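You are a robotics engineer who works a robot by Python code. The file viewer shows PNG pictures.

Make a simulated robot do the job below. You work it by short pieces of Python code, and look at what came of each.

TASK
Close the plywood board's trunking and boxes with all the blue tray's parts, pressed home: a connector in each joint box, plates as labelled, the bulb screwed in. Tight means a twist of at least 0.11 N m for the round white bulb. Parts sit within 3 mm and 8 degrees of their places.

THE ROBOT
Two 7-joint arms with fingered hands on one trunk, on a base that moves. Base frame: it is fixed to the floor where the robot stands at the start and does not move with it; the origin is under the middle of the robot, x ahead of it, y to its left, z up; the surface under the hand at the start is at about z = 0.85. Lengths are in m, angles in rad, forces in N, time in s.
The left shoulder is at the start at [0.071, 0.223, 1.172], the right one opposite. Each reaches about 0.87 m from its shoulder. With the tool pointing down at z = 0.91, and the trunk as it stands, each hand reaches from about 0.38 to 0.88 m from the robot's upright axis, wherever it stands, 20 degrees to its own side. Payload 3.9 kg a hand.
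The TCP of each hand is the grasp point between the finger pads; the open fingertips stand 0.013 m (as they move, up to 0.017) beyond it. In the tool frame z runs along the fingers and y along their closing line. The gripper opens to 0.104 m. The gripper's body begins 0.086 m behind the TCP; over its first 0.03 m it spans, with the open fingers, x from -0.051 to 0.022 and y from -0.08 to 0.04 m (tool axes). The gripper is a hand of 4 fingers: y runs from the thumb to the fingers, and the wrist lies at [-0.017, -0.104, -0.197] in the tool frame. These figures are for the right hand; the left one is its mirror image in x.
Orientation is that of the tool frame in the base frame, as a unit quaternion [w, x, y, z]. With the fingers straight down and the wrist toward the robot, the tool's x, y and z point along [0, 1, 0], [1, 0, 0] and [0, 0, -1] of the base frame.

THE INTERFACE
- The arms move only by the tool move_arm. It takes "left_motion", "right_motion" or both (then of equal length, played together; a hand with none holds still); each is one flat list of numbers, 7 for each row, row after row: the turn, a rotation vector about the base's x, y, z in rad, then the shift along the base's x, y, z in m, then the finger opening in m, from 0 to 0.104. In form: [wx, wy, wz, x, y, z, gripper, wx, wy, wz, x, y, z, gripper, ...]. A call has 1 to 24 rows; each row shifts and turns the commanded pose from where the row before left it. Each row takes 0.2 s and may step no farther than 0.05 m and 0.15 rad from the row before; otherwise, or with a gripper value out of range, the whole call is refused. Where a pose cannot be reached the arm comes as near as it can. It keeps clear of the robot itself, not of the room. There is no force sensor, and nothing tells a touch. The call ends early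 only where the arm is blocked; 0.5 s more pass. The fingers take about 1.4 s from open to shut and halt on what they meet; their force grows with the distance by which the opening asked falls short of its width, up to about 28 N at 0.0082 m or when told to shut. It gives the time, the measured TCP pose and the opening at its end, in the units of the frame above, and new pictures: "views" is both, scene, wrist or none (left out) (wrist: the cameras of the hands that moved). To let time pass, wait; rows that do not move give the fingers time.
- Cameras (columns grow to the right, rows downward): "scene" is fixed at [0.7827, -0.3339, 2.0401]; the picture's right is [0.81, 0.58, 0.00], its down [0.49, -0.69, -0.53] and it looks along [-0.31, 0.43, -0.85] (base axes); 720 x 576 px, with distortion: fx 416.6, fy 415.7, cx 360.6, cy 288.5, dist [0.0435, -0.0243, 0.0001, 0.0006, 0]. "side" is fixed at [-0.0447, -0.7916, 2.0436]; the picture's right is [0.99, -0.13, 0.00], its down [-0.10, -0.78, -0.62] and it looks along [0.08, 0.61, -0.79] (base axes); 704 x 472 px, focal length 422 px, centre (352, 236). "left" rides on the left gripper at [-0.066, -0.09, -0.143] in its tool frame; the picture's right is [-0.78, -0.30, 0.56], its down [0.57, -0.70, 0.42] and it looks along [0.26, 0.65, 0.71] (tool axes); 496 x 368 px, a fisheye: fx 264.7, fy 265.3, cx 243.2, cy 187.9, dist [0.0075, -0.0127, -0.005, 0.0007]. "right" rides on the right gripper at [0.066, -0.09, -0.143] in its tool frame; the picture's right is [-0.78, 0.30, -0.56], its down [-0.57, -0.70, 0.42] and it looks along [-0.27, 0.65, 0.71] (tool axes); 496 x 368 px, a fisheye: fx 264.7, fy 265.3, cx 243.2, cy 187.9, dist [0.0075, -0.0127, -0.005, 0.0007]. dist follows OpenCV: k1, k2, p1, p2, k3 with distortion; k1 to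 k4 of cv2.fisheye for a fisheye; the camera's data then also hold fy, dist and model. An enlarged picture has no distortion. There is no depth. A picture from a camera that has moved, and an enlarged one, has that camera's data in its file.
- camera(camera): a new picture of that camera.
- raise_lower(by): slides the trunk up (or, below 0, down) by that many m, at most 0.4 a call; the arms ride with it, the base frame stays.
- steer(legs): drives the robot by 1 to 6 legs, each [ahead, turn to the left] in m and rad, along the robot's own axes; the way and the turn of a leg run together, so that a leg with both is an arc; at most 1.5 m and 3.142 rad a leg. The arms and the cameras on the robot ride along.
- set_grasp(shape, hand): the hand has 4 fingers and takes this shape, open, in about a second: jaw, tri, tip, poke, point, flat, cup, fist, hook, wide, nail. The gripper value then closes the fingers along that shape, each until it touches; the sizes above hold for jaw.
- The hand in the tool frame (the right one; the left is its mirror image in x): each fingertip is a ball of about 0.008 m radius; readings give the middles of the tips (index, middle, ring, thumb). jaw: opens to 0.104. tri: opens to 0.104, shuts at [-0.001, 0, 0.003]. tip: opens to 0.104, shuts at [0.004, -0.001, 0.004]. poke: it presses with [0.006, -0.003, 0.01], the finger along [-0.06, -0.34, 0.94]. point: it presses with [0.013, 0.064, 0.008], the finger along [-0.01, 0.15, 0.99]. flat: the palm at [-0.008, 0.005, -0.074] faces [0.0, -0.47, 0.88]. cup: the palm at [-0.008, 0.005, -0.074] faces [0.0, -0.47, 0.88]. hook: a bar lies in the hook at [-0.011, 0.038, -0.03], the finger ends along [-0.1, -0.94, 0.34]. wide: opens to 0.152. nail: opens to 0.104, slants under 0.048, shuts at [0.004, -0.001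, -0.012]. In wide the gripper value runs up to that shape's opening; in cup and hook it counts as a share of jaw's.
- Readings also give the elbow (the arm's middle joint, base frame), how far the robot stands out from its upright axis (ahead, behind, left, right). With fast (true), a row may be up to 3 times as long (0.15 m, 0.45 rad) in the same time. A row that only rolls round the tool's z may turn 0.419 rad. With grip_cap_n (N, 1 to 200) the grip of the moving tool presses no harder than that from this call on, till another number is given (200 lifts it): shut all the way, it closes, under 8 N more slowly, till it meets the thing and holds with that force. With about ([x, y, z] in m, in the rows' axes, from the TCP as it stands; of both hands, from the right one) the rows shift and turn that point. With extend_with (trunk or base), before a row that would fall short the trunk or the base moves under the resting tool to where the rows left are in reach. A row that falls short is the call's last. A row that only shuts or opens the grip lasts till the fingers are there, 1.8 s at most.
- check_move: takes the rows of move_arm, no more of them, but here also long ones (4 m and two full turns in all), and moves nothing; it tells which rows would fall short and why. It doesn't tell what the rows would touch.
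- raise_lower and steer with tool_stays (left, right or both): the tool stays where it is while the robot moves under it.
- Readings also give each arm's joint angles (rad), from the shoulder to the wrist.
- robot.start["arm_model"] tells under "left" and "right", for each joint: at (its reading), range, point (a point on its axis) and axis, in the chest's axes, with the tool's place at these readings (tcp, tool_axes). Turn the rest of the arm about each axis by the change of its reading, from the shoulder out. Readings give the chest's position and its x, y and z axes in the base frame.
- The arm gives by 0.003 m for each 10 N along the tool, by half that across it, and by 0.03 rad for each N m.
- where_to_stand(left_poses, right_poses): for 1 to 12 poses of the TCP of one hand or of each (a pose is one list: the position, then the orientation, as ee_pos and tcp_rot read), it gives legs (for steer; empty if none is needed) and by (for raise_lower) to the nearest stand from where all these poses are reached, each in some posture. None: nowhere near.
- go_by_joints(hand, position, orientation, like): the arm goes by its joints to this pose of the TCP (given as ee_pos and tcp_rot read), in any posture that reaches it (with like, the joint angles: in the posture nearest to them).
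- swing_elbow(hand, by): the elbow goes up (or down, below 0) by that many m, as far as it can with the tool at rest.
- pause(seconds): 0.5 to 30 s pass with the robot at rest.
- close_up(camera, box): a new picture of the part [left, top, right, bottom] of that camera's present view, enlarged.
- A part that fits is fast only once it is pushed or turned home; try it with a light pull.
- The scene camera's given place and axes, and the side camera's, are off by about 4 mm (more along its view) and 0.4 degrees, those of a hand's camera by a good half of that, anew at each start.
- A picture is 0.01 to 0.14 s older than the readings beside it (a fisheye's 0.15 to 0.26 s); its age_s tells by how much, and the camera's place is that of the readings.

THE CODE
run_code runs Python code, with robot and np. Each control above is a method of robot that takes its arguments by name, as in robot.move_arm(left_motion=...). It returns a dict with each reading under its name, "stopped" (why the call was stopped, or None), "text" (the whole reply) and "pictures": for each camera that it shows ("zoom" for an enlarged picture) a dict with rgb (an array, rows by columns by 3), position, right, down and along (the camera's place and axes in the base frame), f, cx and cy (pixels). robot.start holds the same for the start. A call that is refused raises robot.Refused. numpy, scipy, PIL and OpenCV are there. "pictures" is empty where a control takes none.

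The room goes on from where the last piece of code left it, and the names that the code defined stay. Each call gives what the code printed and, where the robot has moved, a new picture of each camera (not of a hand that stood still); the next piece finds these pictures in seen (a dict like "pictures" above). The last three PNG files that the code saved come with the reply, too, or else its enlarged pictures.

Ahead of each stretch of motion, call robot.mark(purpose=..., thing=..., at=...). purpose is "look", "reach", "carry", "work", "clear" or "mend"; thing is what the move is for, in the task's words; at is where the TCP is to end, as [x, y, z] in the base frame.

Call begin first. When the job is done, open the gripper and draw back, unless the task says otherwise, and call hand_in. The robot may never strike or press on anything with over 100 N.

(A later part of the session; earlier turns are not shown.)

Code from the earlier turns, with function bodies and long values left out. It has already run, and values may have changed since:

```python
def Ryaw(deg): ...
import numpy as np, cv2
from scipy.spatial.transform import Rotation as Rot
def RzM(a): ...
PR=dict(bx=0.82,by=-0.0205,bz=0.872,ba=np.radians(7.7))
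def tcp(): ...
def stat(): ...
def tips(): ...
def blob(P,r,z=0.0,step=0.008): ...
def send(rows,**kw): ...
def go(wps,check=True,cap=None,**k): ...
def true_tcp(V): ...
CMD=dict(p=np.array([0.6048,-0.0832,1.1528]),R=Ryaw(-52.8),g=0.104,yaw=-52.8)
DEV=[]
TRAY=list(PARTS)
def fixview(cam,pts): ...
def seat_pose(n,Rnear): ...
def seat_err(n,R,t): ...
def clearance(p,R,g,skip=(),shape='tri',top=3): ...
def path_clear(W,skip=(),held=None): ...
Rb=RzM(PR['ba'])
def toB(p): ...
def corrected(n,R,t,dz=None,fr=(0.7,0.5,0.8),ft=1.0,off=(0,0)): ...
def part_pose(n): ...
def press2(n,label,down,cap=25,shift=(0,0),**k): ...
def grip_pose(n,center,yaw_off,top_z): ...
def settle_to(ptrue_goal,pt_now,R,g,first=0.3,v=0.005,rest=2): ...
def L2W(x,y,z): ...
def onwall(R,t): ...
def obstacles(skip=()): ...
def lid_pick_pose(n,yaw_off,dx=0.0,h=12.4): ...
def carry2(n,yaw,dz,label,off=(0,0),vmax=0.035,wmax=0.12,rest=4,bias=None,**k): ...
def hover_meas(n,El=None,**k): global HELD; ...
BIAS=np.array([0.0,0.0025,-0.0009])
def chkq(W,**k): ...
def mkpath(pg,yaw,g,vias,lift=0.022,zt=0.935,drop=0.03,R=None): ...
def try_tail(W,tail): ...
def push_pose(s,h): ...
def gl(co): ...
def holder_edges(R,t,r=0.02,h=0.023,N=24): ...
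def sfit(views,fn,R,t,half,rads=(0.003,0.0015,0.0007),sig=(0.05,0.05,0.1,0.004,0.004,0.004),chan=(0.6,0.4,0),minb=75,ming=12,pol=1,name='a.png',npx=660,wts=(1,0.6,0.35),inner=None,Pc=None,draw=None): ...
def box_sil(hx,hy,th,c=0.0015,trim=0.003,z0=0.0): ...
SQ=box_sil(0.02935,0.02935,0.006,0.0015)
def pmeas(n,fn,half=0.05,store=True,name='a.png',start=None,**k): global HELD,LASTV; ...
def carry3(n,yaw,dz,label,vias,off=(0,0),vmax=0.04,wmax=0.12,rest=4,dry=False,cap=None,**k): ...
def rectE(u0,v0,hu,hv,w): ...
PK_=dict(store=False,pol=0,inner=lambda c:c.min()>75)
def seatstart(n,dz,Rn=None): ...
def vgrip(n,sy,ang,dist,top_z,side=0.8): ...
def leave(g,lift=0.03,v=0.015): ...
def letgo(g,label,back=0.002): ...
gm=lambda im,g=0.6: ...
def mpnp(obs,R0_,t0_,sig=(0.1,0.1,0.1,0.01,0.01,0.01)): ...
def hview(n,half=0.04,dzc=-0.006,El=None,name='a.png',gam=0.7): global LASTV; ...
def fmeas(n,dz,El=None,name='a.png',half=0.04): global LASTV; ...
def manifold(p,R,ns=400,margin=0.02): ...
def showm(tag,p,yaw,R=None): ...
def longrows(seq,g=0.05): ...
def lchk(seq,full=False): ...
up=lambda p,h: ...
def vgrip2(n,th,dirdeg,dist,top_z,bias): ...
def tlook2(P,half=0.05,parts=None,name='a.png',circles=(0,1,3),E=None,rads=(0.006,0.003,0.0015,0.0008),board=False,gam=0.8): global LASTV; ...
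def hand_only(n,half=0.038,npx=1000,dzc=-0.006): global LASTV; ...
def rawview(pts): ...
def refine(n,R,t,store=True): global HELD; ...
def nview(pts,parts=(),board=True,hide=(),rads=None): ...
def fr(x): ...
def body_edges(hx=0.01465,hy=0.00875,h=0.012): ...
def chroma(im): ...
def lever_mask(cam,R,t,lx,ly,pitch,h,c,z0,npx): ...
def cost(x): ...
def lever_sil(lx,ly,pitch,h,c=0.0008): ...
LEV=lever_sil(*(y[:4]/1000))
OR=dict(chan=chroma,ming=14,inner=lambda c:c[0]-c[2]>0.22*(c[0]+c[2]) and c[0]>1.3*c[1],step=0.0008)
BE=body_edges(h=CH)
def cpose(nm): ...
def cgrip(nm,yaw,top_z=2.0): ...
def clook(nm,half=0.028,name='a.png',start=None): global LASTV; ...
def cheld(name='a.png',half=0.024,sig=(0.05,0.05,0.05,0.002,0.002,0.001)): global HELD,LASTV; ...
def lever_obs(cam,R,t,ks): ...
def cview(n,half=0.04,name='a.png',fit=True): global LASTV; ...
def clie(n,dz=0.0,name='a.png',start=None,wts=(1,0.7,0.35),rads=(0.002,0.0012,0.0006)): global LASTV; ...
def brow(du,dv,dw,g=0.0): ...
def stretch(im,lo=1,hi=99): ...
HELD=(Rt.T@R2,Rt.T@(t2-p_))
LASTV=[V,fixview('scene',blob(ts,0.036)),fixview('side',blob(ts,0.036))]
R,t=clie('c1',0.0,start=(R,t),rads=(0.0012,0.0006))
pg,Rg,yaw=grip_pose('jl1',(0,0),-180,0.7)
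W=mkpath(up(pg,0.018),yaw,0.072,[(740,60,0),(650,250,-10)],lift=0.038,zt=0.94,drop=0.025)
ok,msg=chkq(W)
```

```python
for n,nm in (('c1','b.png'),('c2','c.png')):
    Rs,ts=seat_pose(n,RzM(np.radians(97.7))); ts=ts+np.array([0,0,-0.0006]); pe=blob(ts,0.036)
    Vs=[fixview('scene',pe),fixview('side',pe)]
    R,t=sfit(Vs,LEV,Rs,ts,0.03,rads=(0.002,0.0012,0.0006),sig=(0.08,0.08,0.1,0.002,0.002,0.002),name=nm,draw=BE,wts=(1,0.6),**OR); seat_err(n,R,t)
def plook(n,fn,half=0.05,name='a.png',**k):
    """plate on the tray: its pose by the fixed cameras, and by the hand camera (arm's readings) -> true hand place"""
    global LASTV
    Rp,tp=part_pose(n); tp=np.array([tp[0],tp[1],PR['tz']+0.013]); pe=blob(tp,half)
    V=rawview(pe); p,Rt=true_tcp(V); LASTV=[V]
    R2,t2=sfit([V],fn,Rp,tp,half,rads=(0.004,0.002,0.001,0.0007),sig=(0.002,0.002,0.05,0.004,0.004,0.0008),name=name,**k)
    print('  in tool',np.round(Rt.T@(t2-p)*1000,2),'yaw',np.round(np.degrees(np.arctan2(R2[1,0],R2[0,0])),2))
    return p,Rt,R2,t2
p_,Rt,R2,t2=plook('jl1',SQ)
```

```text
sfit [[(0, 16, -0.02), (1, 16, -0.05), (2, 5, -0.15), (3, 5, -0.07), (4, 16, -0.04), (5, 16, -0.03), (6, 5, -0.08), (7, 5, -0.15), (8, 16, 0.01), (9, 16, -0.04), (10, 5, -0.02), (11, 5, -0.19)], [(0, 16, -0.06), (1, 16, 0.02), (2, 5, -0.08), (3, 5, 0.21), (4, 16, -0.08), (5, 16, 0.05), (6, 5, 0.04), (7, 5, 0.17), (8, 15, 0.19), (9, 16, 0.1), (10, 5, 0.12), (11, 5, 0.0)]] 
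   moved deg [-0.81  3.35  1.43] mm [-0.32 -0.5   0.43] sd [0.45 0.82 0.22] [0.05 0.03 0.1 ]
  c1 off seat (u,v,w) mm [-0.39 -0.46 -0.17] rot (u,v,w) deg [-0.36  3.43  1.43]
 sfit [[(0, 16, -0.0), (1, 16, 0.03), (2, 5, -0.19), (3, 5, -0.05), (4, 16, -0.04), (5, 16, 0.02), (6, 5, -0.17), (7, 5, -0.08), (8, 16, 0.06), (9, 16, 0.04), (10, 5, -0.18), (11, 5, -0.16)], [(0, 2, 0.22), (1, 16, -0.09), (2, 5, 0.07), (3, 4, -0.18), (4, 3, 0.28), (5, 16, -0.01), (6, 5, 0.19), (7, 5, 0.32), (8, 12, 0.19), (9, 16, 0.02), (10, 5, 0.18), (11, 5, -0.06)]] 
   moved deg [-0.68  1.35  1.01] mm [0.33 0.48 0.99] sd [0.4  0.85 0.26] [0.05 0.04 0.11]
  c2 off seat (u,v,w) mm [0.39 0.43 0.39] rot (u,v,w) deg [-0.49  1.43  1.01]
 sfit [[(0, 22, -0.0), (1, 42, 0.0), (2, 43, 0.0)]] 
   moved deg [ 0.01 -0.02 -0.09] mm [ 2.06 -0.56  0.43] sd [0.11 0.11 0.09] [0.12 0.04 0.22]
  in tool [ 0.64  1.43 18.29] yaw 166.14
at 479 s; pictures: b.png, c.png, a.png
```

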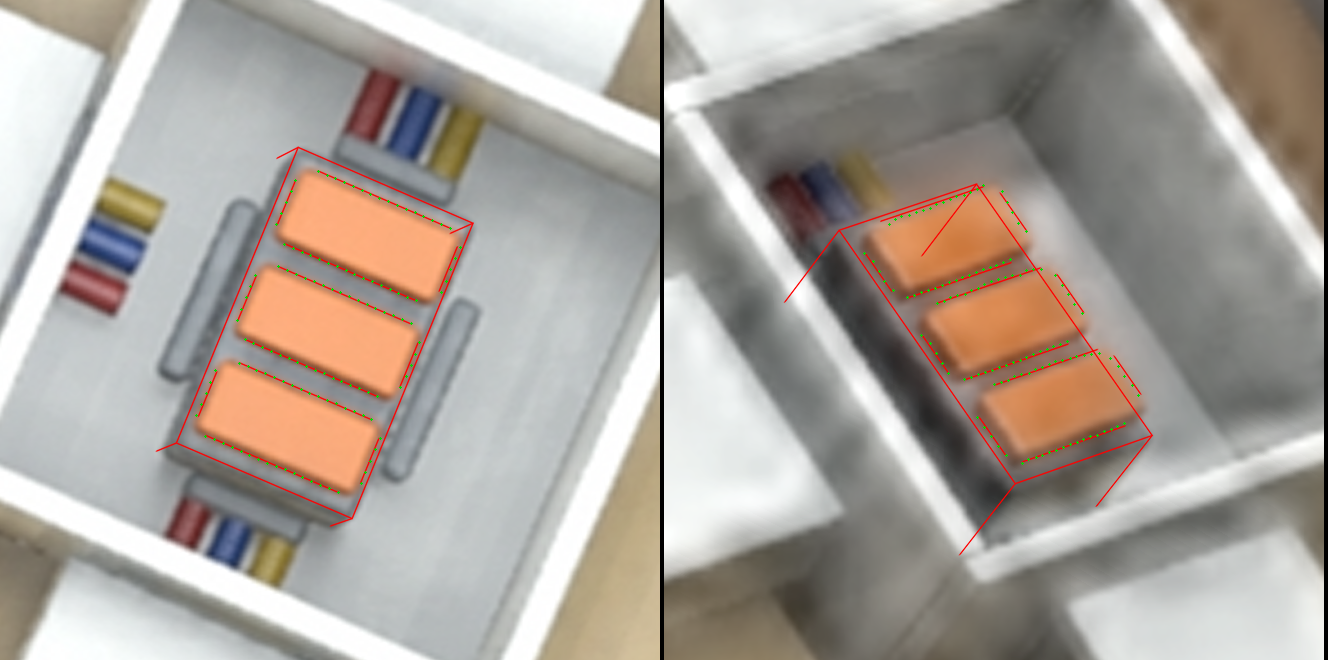

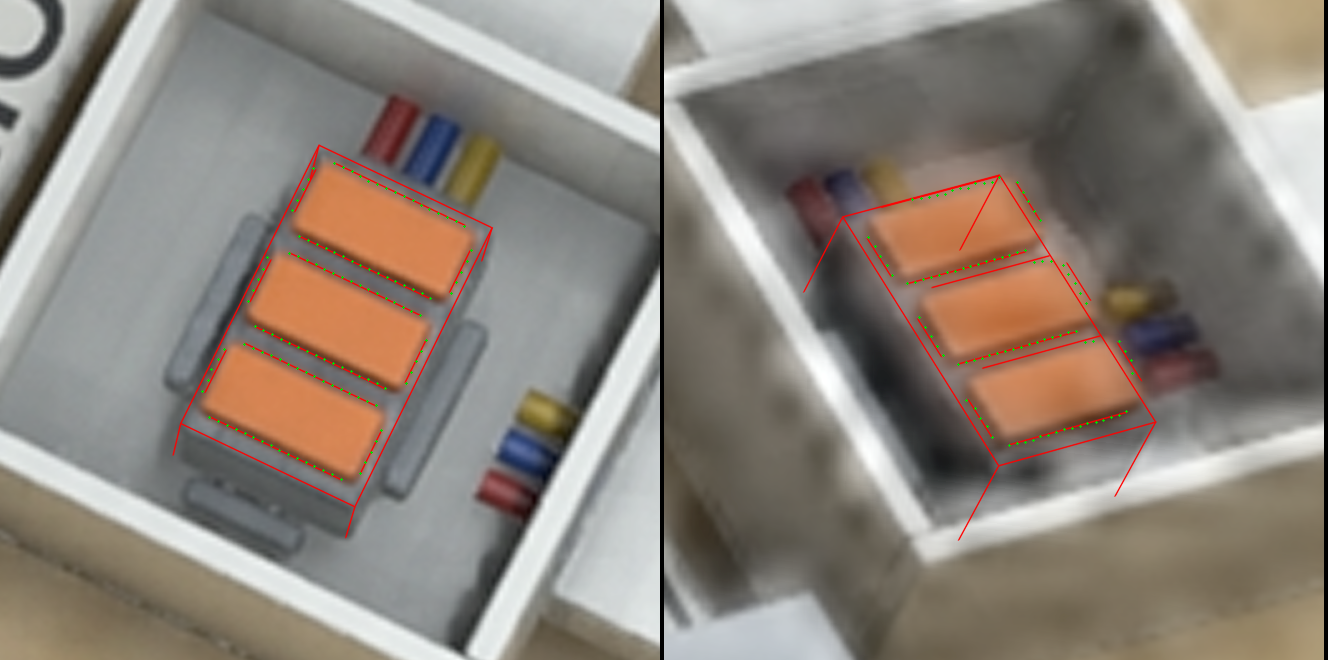

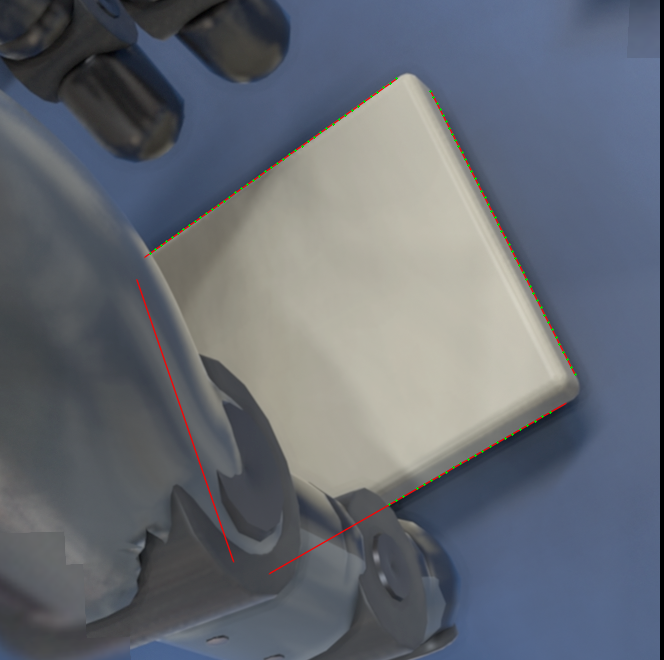

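```python
def pgrab(n,fn,p_,Rt,R2,t2,label,g,want=(0,-0.0008,0.0004),cap=14,half=0.05,lift=0.016,shift=(0,0,0),**k):
    global HELD
    d=t2-Rt@np.array(want)-p_
    robot.mark(purpose='reach',thing=label,at=[float(x) for x in CMD['p']+d])
    settle_to(p_+d,p_,CMD['R'],g,first=0.3,v=0.006,rest=1)
    s=CMD['R']@np.array(shift)
    send([[0,0,0,*[float(x) for x in s],0.0]]+[[0,0,0,0,0,0,0.0]]*4,grip_cap_n=cap); stat(); tips()
    HELD=(Rt.T@R2,np.array(want)-np.array(shift))
    robot.mark(purpose='carry',thing=label,at=[float(x) for x in up(CMD['p'],lift)])
    go([(up(CMD['p'],lift),CMD['R'],0.0,0.006,CMD['yaw'])],rest=3); tips()
    if n in TRAY: TRAY.remove(n)
    return pheld(fn,half,**k)
def pheld(fn,half=0.05,name='a.png',**k):
    global LASTV
    t=CMD['p']+BIAS+CMD['R']@HELD[1]; V=rawview(blob(t,half)); p,Rt=true_tcp(V); LASTV=[V]
    R,t=sfit([V],fn,Rt@HELD[0],p+Rt@HELD[1],half,rads=(0.002,0.001,0.0007),sig=(0.01,0.01,0.03,0.002,0.001,0.001),name=name,**k)
    H2=(Rt.T@R,Rt.T@(t-p)); print('  in hand',np.round(H2[1]*1000,2),'was',np.round(HELD[1]*1000,2),'deg',np.round(np.degrees(Rot.from_matrix(H2[0]@HELD[0].T).as_rotvec()),2))
    return H2
H2=pgrab('jl1',SQ,p_,Rt,R2,t2,'blank plate for a joint box',0.072)
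```

```text
t 480.5 tcp [581.4 389.5 867.4] yaw -13.65 tilt [0. 0.] gap 73.1 q [-0.82  0.2   1.13  1.81  1.15 -1.08 -0.56] elbow [0.17 0.27 1.08] chest z 1.271
   read-cmd [-1.3  1.4 -0.5] dyaw 0.12
t 482.5 tcp [581.3 389.5 867.3] yaw -13.65 tilt [0. 0.] gap 51.1 q [-0.82  0.2   1.13  1.81  1.15 -1.08 -0.56] elbow [0.17 0.27 1.08] chest z 1.271
tips [[-9.3, 32.0, 3.7], [11.2, 31.0, 4.0], [29.4, -5.3, -62.1], [0.6, -37.9, 2.9]]
t 484.0 tcp [580.5 389.9 883.5] yaw -13.65 tilt [0. 0.] gap 51.1 q [-0.84  0.2   1.15  1.84  1.16 -1.1  -0.53] elbow [0.17 0.27 1.08] chest z 1.271
   read-cmd [-2.2  1.8 -0.4] dyaw 0.12
tips [[-9.3, 32.0, 3.7], [11.2, 31.0, 4.0], [29.6, -6.0, -64.5], [0.6, -37.9, 2.9]]
 sfit [[(0, 15, -0.0), (1, 21, -0.03), (2, 43, -0.0)]] 
   moved deg [-0.01 -0.06  0.15] mm [-1.68  0.19 -0.1 ] sd [0.4  0.43 0.14] [0.32 0.07 0.59]
  in hand [-0.21 -2.48  0.5 ] was [ 0.  -0.8  0.4] deg [-0.06  0.   -0.15]
at 484 s; pictures: scene, left, side, a.png
```

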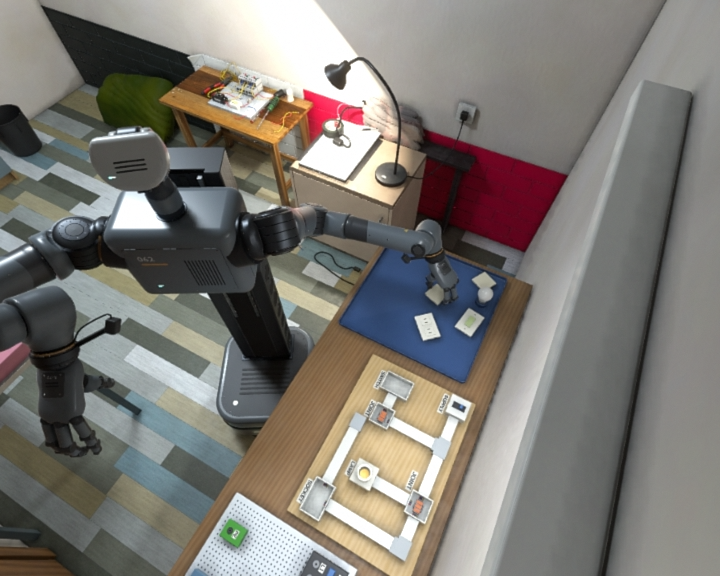

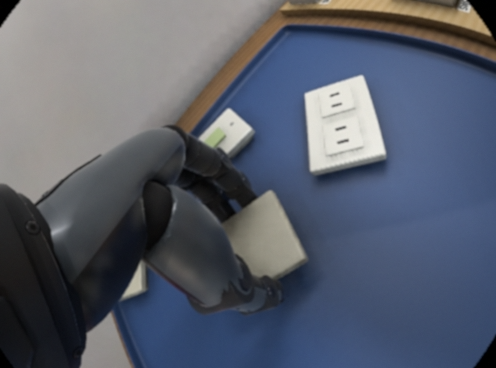

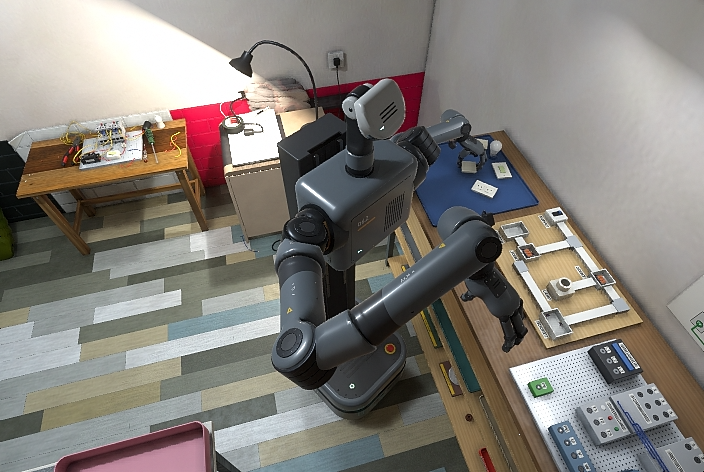

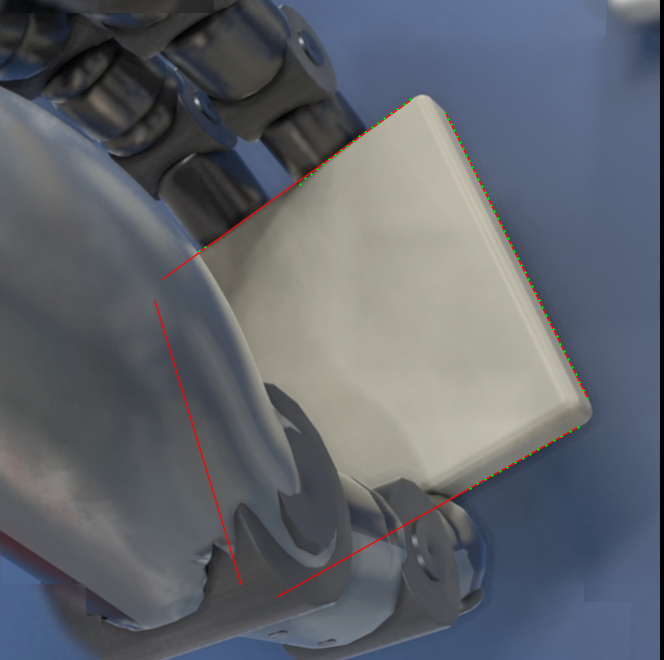

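```python
HELD=H2
ok=carry3('jl1',7.7,0.0115,'blank plate on the far joint box',[(660,250,-8),(750,60,0)],zt=0.945,drop=0.028,lift=0.03,off=(0.0015,0))
if ok: R,t=pmeas('jl1',SQ,**PK_)
```

```text
rows 20 30 39 41 50 59 64 66 61 42 32 33 46 45 45 33 22 18 9:J2 5:J2 5:J2
t 489.2 tcp [ 850.7 -173.8  909.1] yaw 7.54 tilt [-0.06 -0.25] gap 50.9 q [ 0.44  0.47  0.15  1.19 -0.12 -1.29  0.92] elbow [0.45 0.01 1.06] chest z 1.272
   read-cmd [-2.4  3.   0.6] dyaw -0.10
tips [[-9.3, 32.0, 3.7], [11.2, 31.0, 4.0], [29.6, -6.0, -64.5], [0.6, -37.9, 2.9]]
L176 98 med 0.083 d [ 0.18 -1.72 -0.42 -0.23  2.47 -1.21]
L176 seen-cmd [-2.6   0.94 -0.05] rot [ 1.  -1.1  0.9]
 predicted:
  jl1 off seat (u,v,w) mm [-1.28 -1.2  12.34] rot (u,v,w) deg [ 0.05 -0.07  0.05]
 sfit [[(0, 15, 0.02), (1, 36, -0.04), (2, 43, -0.04)], [(0, 15, -0.07), (1, 2, 0.46), (2, 28, 0.29)], [(0, 2, -0.29), (1, 13, 0.21), (2, 7, 0.57), (3, 7, -0.12)]] 
   moved deg [-0.08  0.45  0.05] mm [-0.26 -0.06 -0.02] sd [0.28 0.22 0.11] [0.09 0.06 0.2 ]
  jl1 off seat (u,v,w) mm [-1.55 -1.23 12.32] rot (u,v,w) deg [0.03 0.39 0.1 ]
  in hand [-0.24 -2.75  0.52] change mm [-0.03 -0.27  0.02] deg [ 0.46 -0.02 -0.05]
at 489 s; pictures: scene, left, side, a.png
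```

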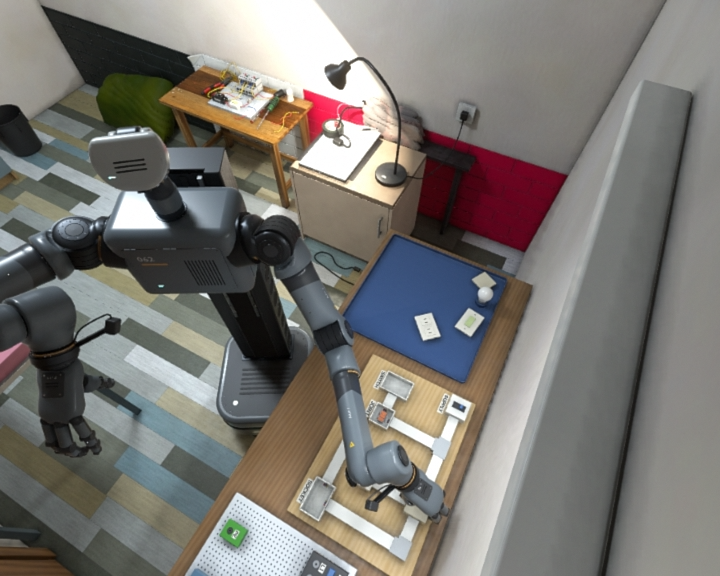

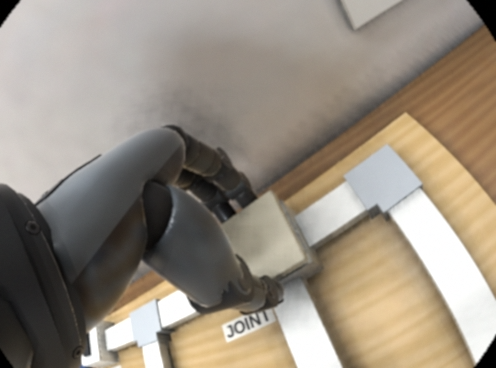

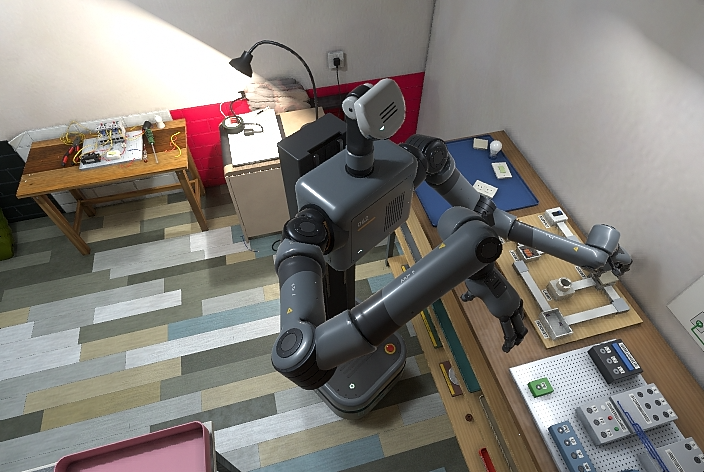

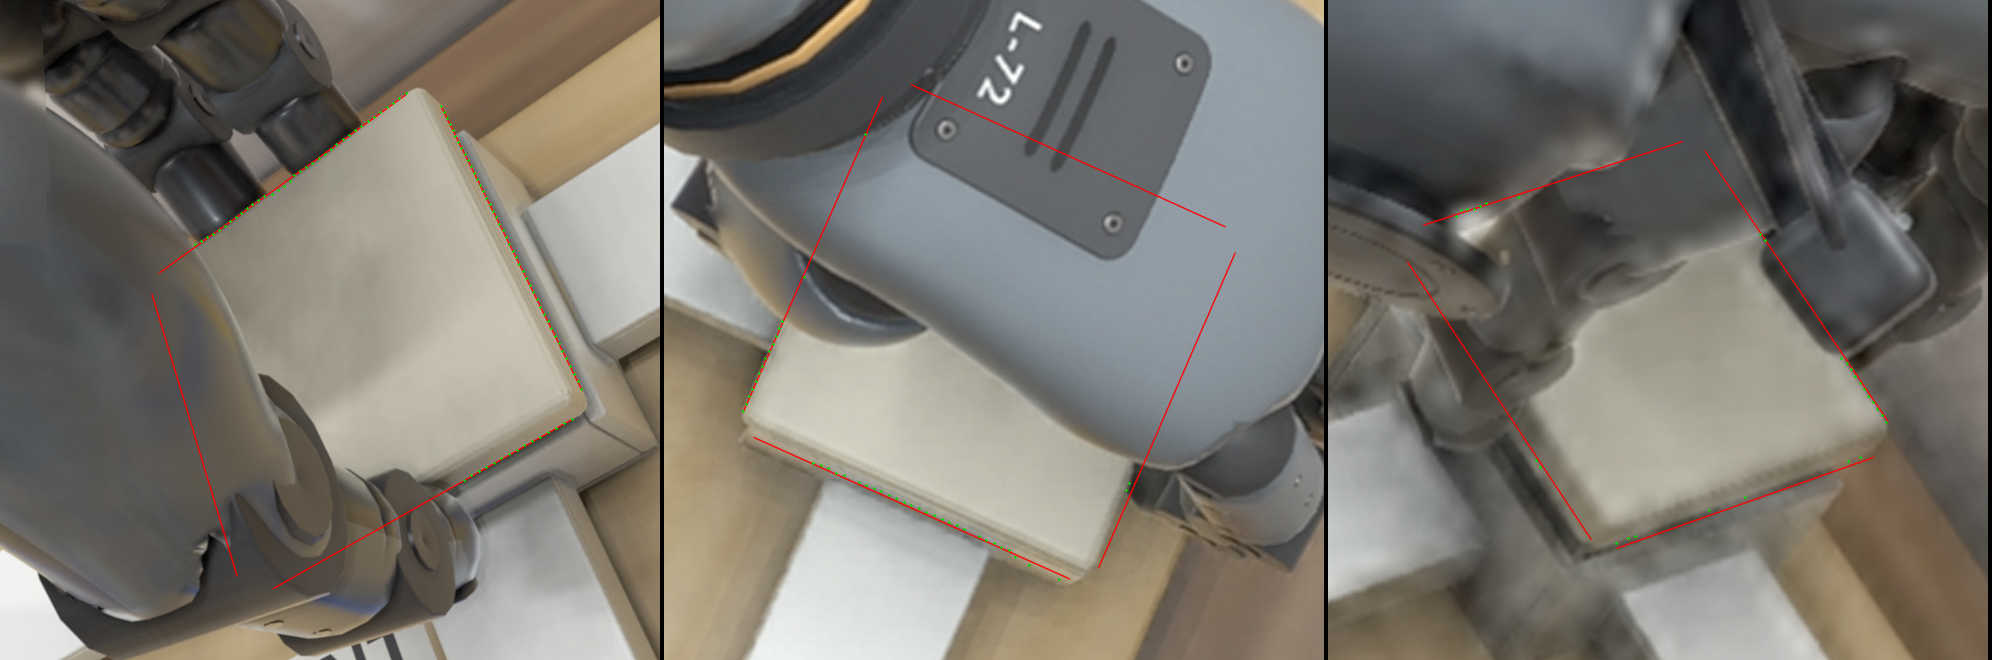

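```python
p1,R1=corrected('jl1',R,t,0.0082,fr=(0.5,0.3,0.8))
go([(p1,R1,0.0,0.003,CMD['yaw'])],rest=4); 
R,t=pmeas('jl1',SQ,**PK_)
```

```text
t 490.7 tcp [ 851.8 -171.3  904.6] yaw 7.54 tilt [-0.06 -0.25] gap 50.9 q [ 0.44  0.48  0.16  1.18 -0.12 -1.28  0.92] elbow [0.45 0.01 1.06] chest z 1.272
   read-cmd [-2.7  4.1  0.2] dyaw -0.02
L177 85 med 0.089 d [-0.24 -1.33 -1.57 -0.95  2.83 -0.71]
L177 seen-cmd [-2.42  1.86 -0.17] rot [ 0.1 -1.   1.8]
 predicted:
  jl1 off seat (u,v,w) mm [0.56 0.91 8.12] rot (u,v,w) deg [-0.01 -0.17  0.02]
 sfit [[(0, 16, 0.03), (1, 36, -0.02), (2, 43, -0.02)], [(0, 14, 0.06), (1, 10, 0.34), (2, 40, 0.06)], [(1, 14, 0.05), (2, 24, 0.13), (3, 1, 0.44)]] 
   moved deg [-0.28  1.02  0.11] mm [-0.63 -0.31  0.8 ] sd [0.27 0.22 0.11] [0.09 0.06 0.21]
  jl1 off seat (u,v,w) mm [-0.1   0.68  8.92] rot (u,v,w) deg [-0.15  0.87  0.14]
  in hand [-0.44 -3.14 -0.31] change mm [-0.23 -0.66 -0.81] deg [ 1.05 -0.14 -0.12]
at 491 s; pictures: scene, left, side, a.png
```

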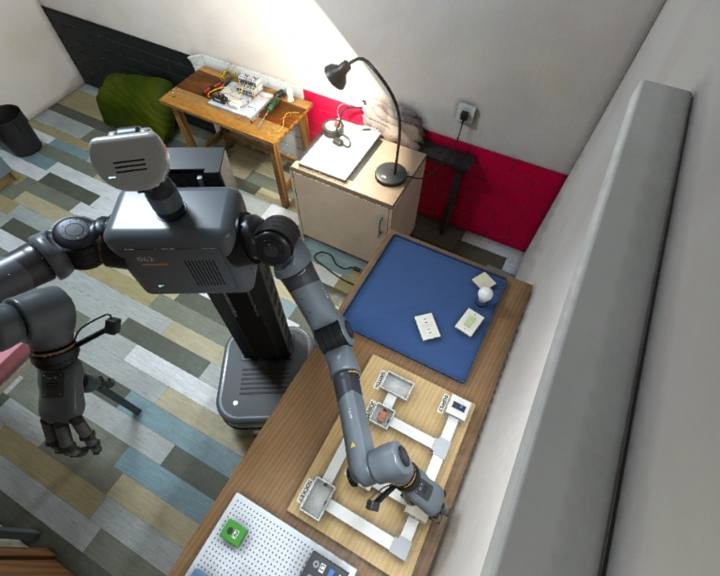

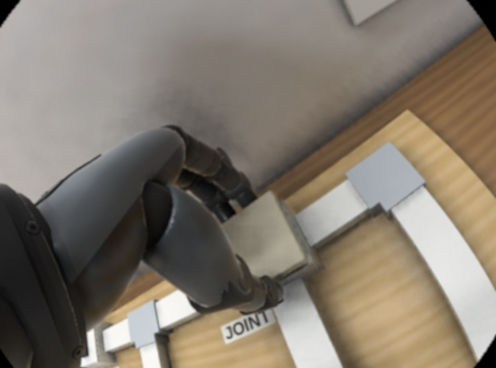

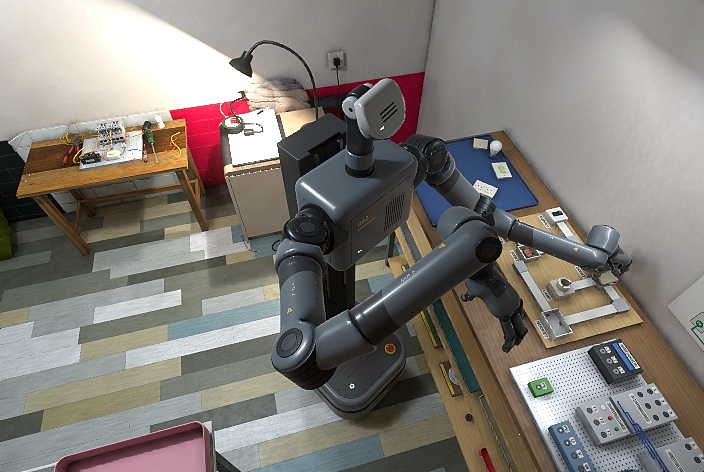

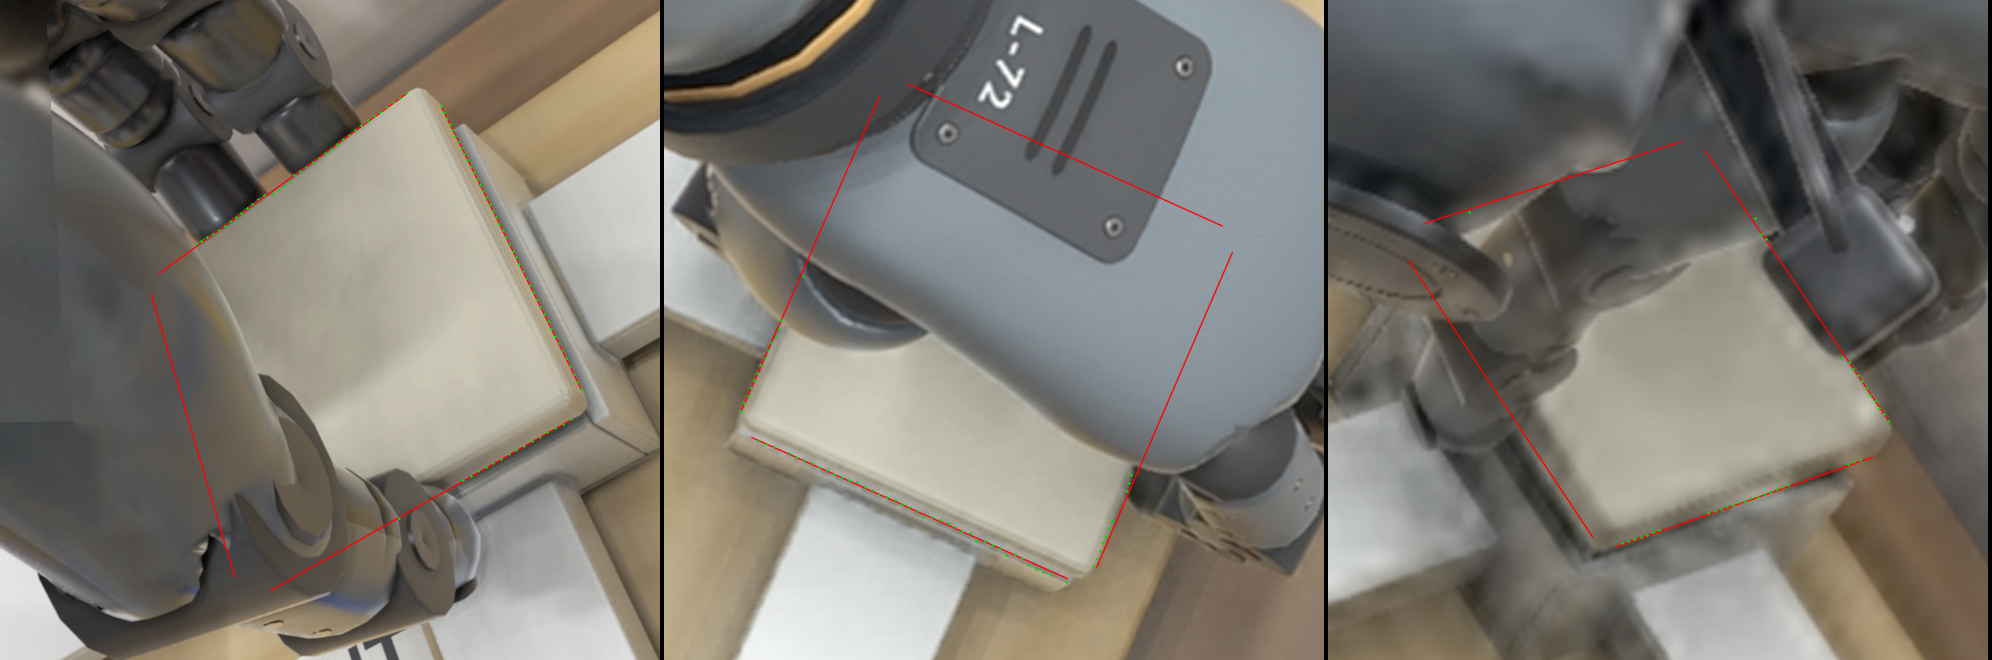

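```python
r0=tcp().copy()
send([brow(-0.4,-0.9,-0.7)]+[brow(0,0,0)]*3); stat(); print('moved (uvw)',np.round(Rb.T@(tcp()-r0)*1000,2))
R,t=pmeas('jl1',SQ,wts=(1,0.3,0.15),**PK_)
```

```text
t 491.7 tcp [ 850.6 -172.9  903.7] yaw 7.54 tilt [-0.06 -0.25] gap 50.9 q [ 0.44  0.47  0.15  1.18 -0.12 -1.28  0.92] elbow [0.45 0.01 1.06] chest z 1.272
moved (uvw) [-1.4  -1.42 -0.9 ]
L178 91 med 0.084 d [-0.55 -2.1  -1.32 -0.42  2.92 -0.83]
L178 seen-cmd [-2.67  1.44 -0.41] rot [ 0.9 -1.   2.1]
 predicted:
  jl1 off seat (u,v,w) mm [-0.14 -0.37  7.17] rot (u,v,w) deg [ 0.03 -0.18  0.04]
 sfit [[(0, 14, 0.01), (1, 36, -0.02), (2, 43, -0.01)], [(0, 13, 0.06), (1, 6, 0.63), (2, 32, 0.11)], [(1, 15, 0.21), (2, 7, 0.69), (3, 2, -0.15)]] 
   moved deg [-0.19  0.45  0.05] mm [-0.22 -0.06 -0.06] sd [0.3  0.31 0.12] [0.16 0.1  0.35]
  jl1 off seat (u,v,w) mm [-0.36 -0.4   7.1 ] rot (u,v,w) deg [-0.1   0.29  0.1 ]
  in hand [-0.24 -2.7   0.56] change mm [-0.03 -0.22  0.06] deg [ 0.47 -0.13 -0.05]
at 492 s; pictures: scene, side, a.png
```

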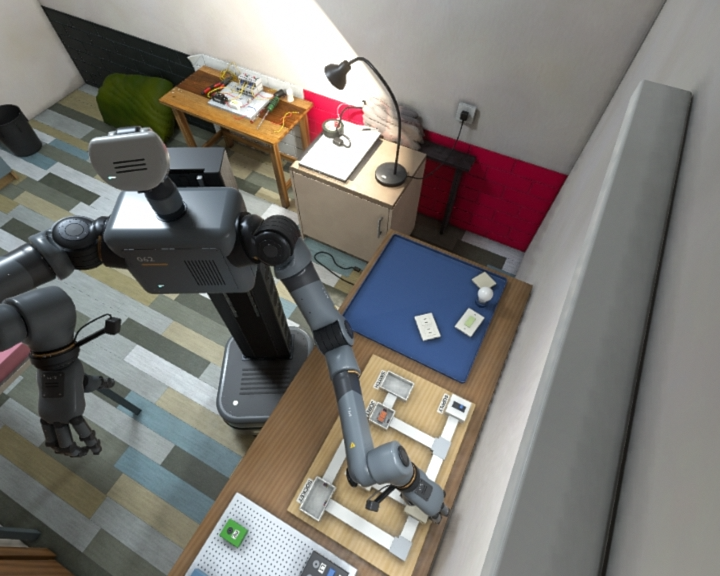

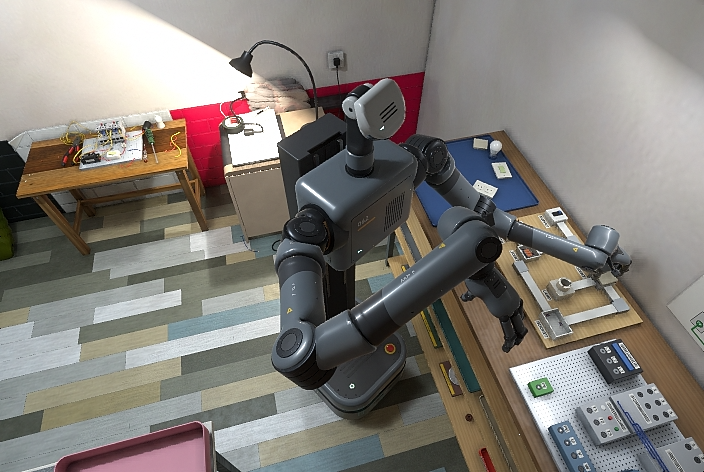

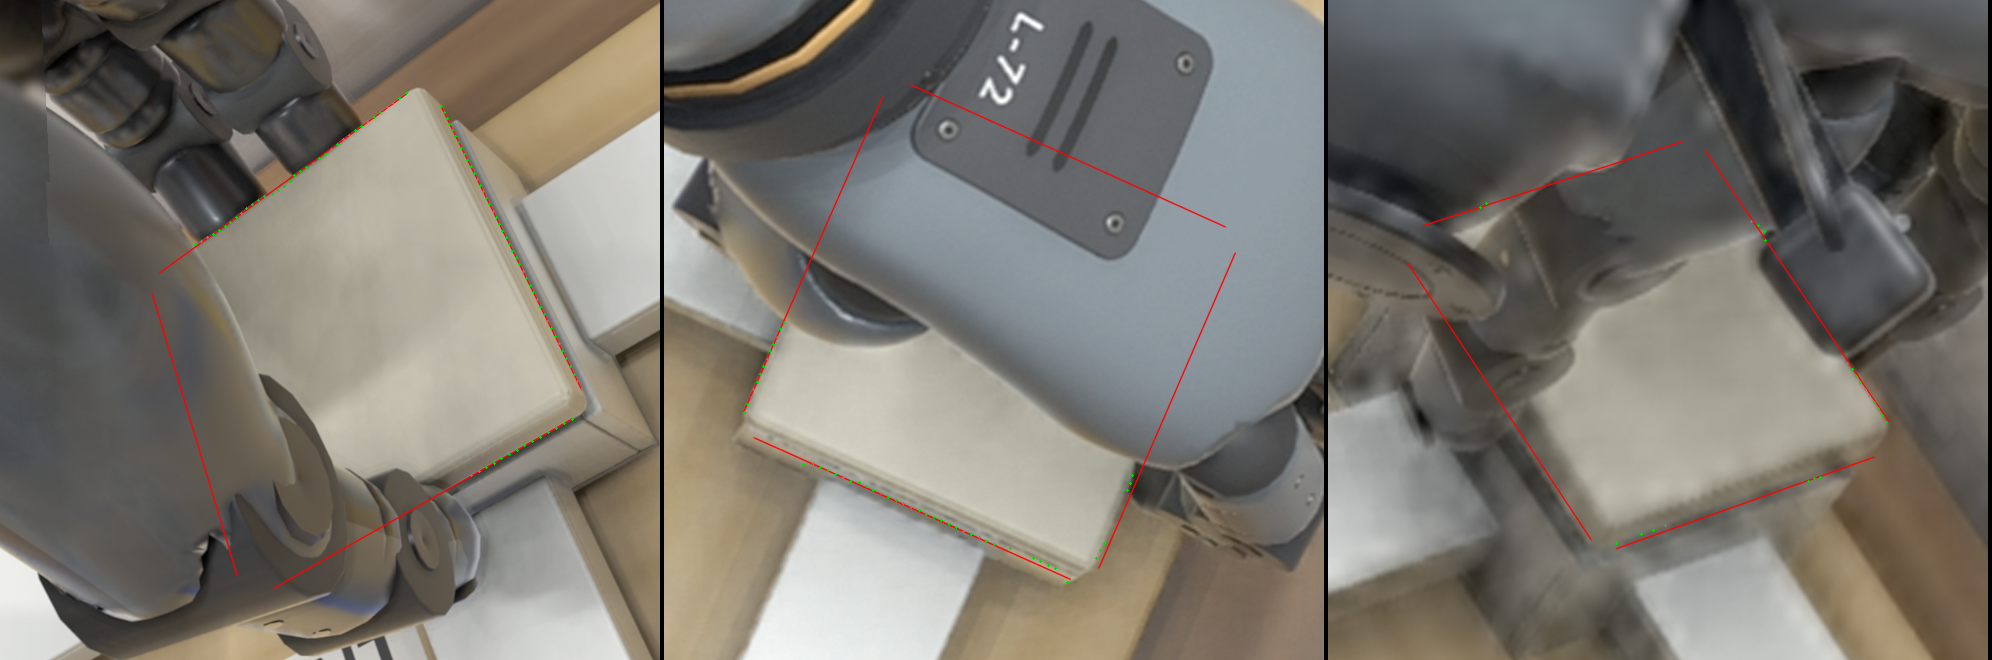

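```python
r0=tcp().copy()
send([brow(0,0,-1.5),brow(0,0,-1.5)]+[brow(0,0,0)]*3); stat(); print('moved (uvw)',np.round(Rb.T@(tcp()-r0)*1000,2))
R,t=pmeas('jl1',SQ,wts=(1,0.3,0.15),**PK_)
```

```text
t 492.8 tcp [ 851.7 -174.1  899.4] yaw 7.54 tilt [-0.06 -0.25] gap 50.7 q [ 0.44  0.47  0.15  1.16 -0.12 -1.27  0.92] elbow [0.45 0.01 1.06] chest z 1.272
moved (uvw) [ 0.93 -1.34 -4.3 ]
L179 102 med 0.044 d [-1.68 -2.32 -0.12  0.07  1.31 -0.78]
L179 seen-cmd [-1.49  0.3  -0.04] rot [2.  0.2 2. ]
 predicted:
  jl1 off seat (u,v,w) mm [ 0.87 -1.66  4.54] rot (u,v,w) deg [ 0.1  -0.12  0.03]
 sfit [[(0, 15, 0.01), (1, 35, -0.03), (2, 5, -0.04), (3, 1, -0.28)], [(0, 14, 0.14), (1, 12, 0.38), (2, 35, 0.03)], [(1, 12, 0.05), (2, 19, 0.15), (3, 5, 0.25)]] 
   moved deg [-0.98  1.17 -0.47] mm [-0.73 -0.07  0.97] sd [0.38 0.27 0.23] [0.14 0.12 0.3 ]
  jl1 off seat (u,v,w) mm [ 0.14 -1.63  5.51] rot (u,v,w) deg [-0.71  1.17 -0.44]
  in hand [-0.18 -3.21 -0.47] change mm [ 0.03 -0.73 -0.97] deg [ 1.29 -0.82  0.47]
at 493 s; pictures: scene, side, a.png
```

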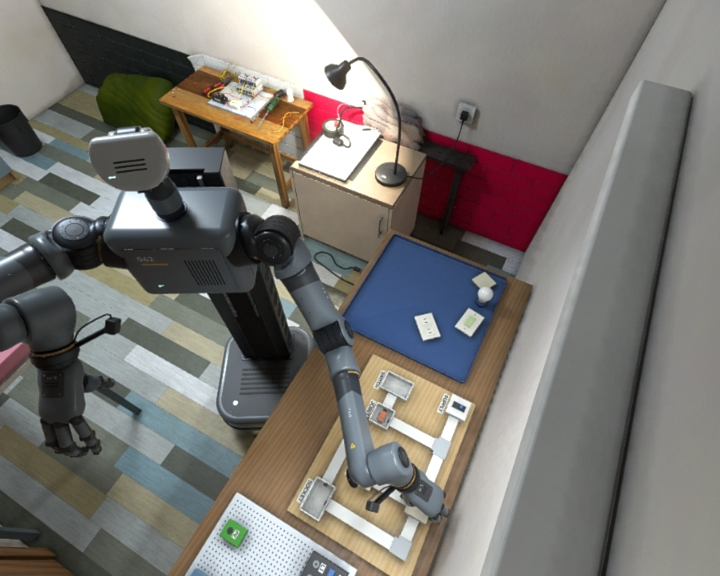

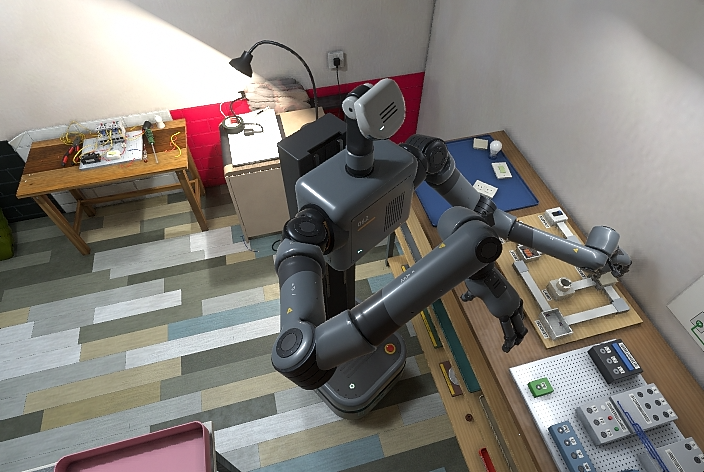

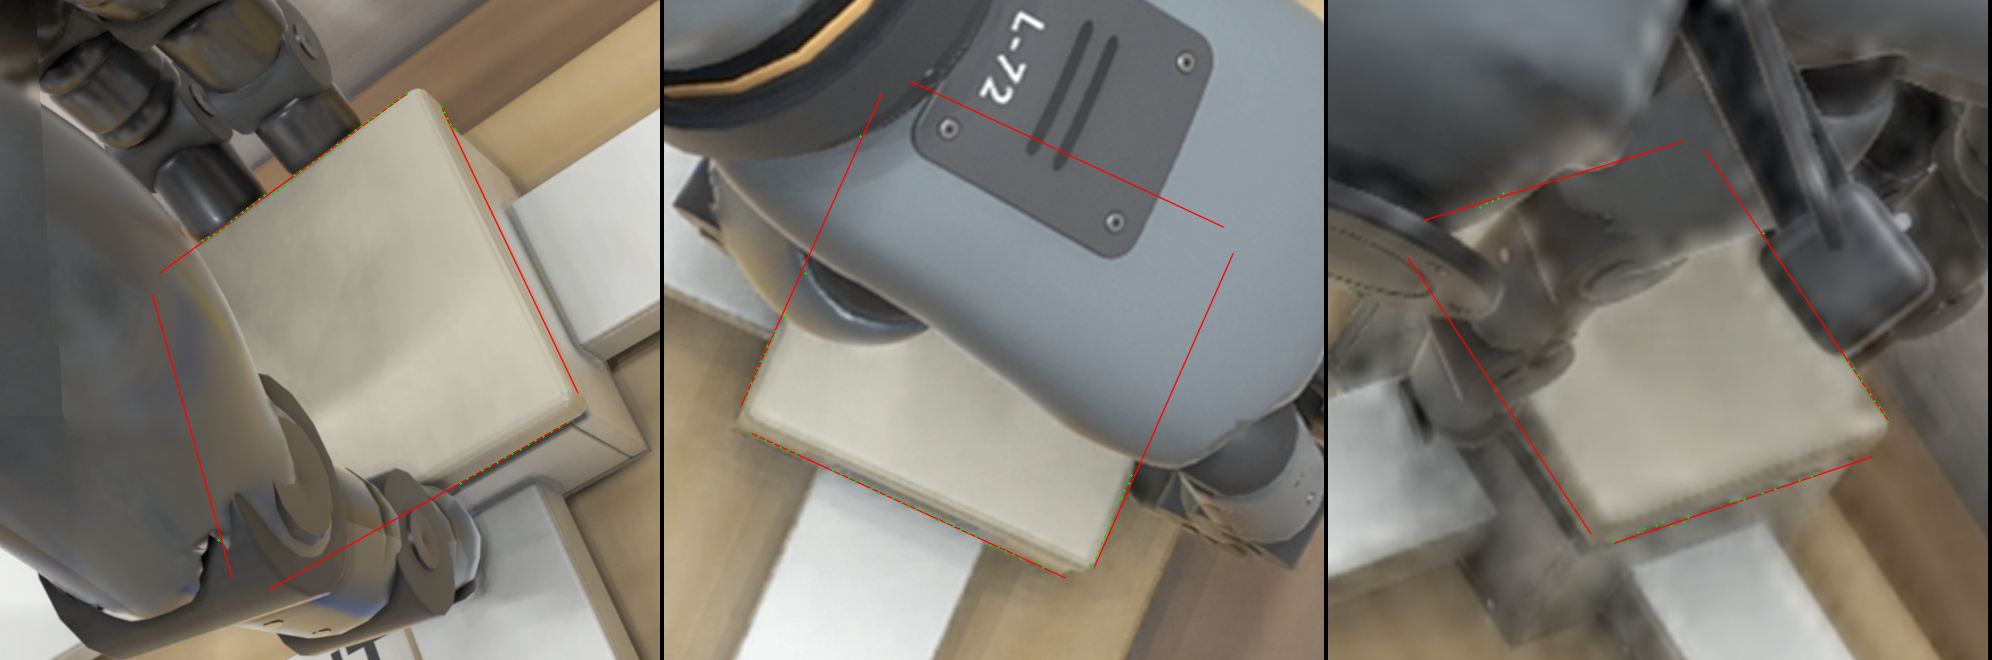

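```python
robot.mark(purpose='work',thing='blank plate on the far joint box, pressed home',at=[float(x) for x in up(CMD['p'],-0.004)])
send([brow(-0.5,1.2,-1.0),brow(0,0,-2),brow(0,0,-3),brow(0,0,-3),brow(0,0,-3),brow(0,0,-2.5)]+[brow(0,0,0)]*3,grip_cap_n=24); stat(); tips(); print('give %.1f'%(DEV[-1][2]*1000))
R,t=pmeas('jl1',SQ,start=seatstart('jl1',0.0008),wts=(1,0.6,0.3),**PK_)
```

```text
t 494.7 tcp [ 852.1 -173.9  895.6] yaw 7.54 tilt [-0.11 -0.82] gap 47.2 q [ 0.44  0.47  0.15  1.14 -0.13 -1.24  0.93] elbow [0.45 0.01 1.05] chest z 1.271
tips [[-9.3, 32.0, 3.7], [11.2, 31.0, 4.0], [29.6, -6.0, -64.5], [0.8, -36.9, 3.0]]
give 9.4
L180 72 med 0.168 d [-2.05 -5.47  1.61 -2.41 -0.17 -0.14]
L180 seen-cmd [0.51 1.81 1.5 ] rot [ 5.6 -0.4  2.3]
 predicted:
  jl1 off seat (u,v,w) mm [0.  0.  0.8] rot (u,v,w) deg [0. 0. 0.]
 sfit [[(0, 14, 0.09), (2, 42, 0.04), (3, 1, 0.26)], [(0, 15, -0.01), (1, 4, 0.39), (2, 23, -0.15)], [(1, 12, 0.36), (2, 1, 0.11), (3, 9, 0.18)]] 
   moved deg [-1.27  1.69  0.58] mm [0.03 0.25 1.68] sd [0.48 0.39 0.14] [0.1  0.07 0.26]
  jl1 off seat (u,v,w) mm [0.07 0.24 2.48] rot (u,v,w) deg [-1.04  1.84  0.58]
  in hand [ -0.69  -4.96 -10.4 ] change mm [ -0.47  -2.48 -10.9 ] deg [ 2.02 -1.34 -0.52]
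at 495 s; pictures: scene, left, side, a.png
```

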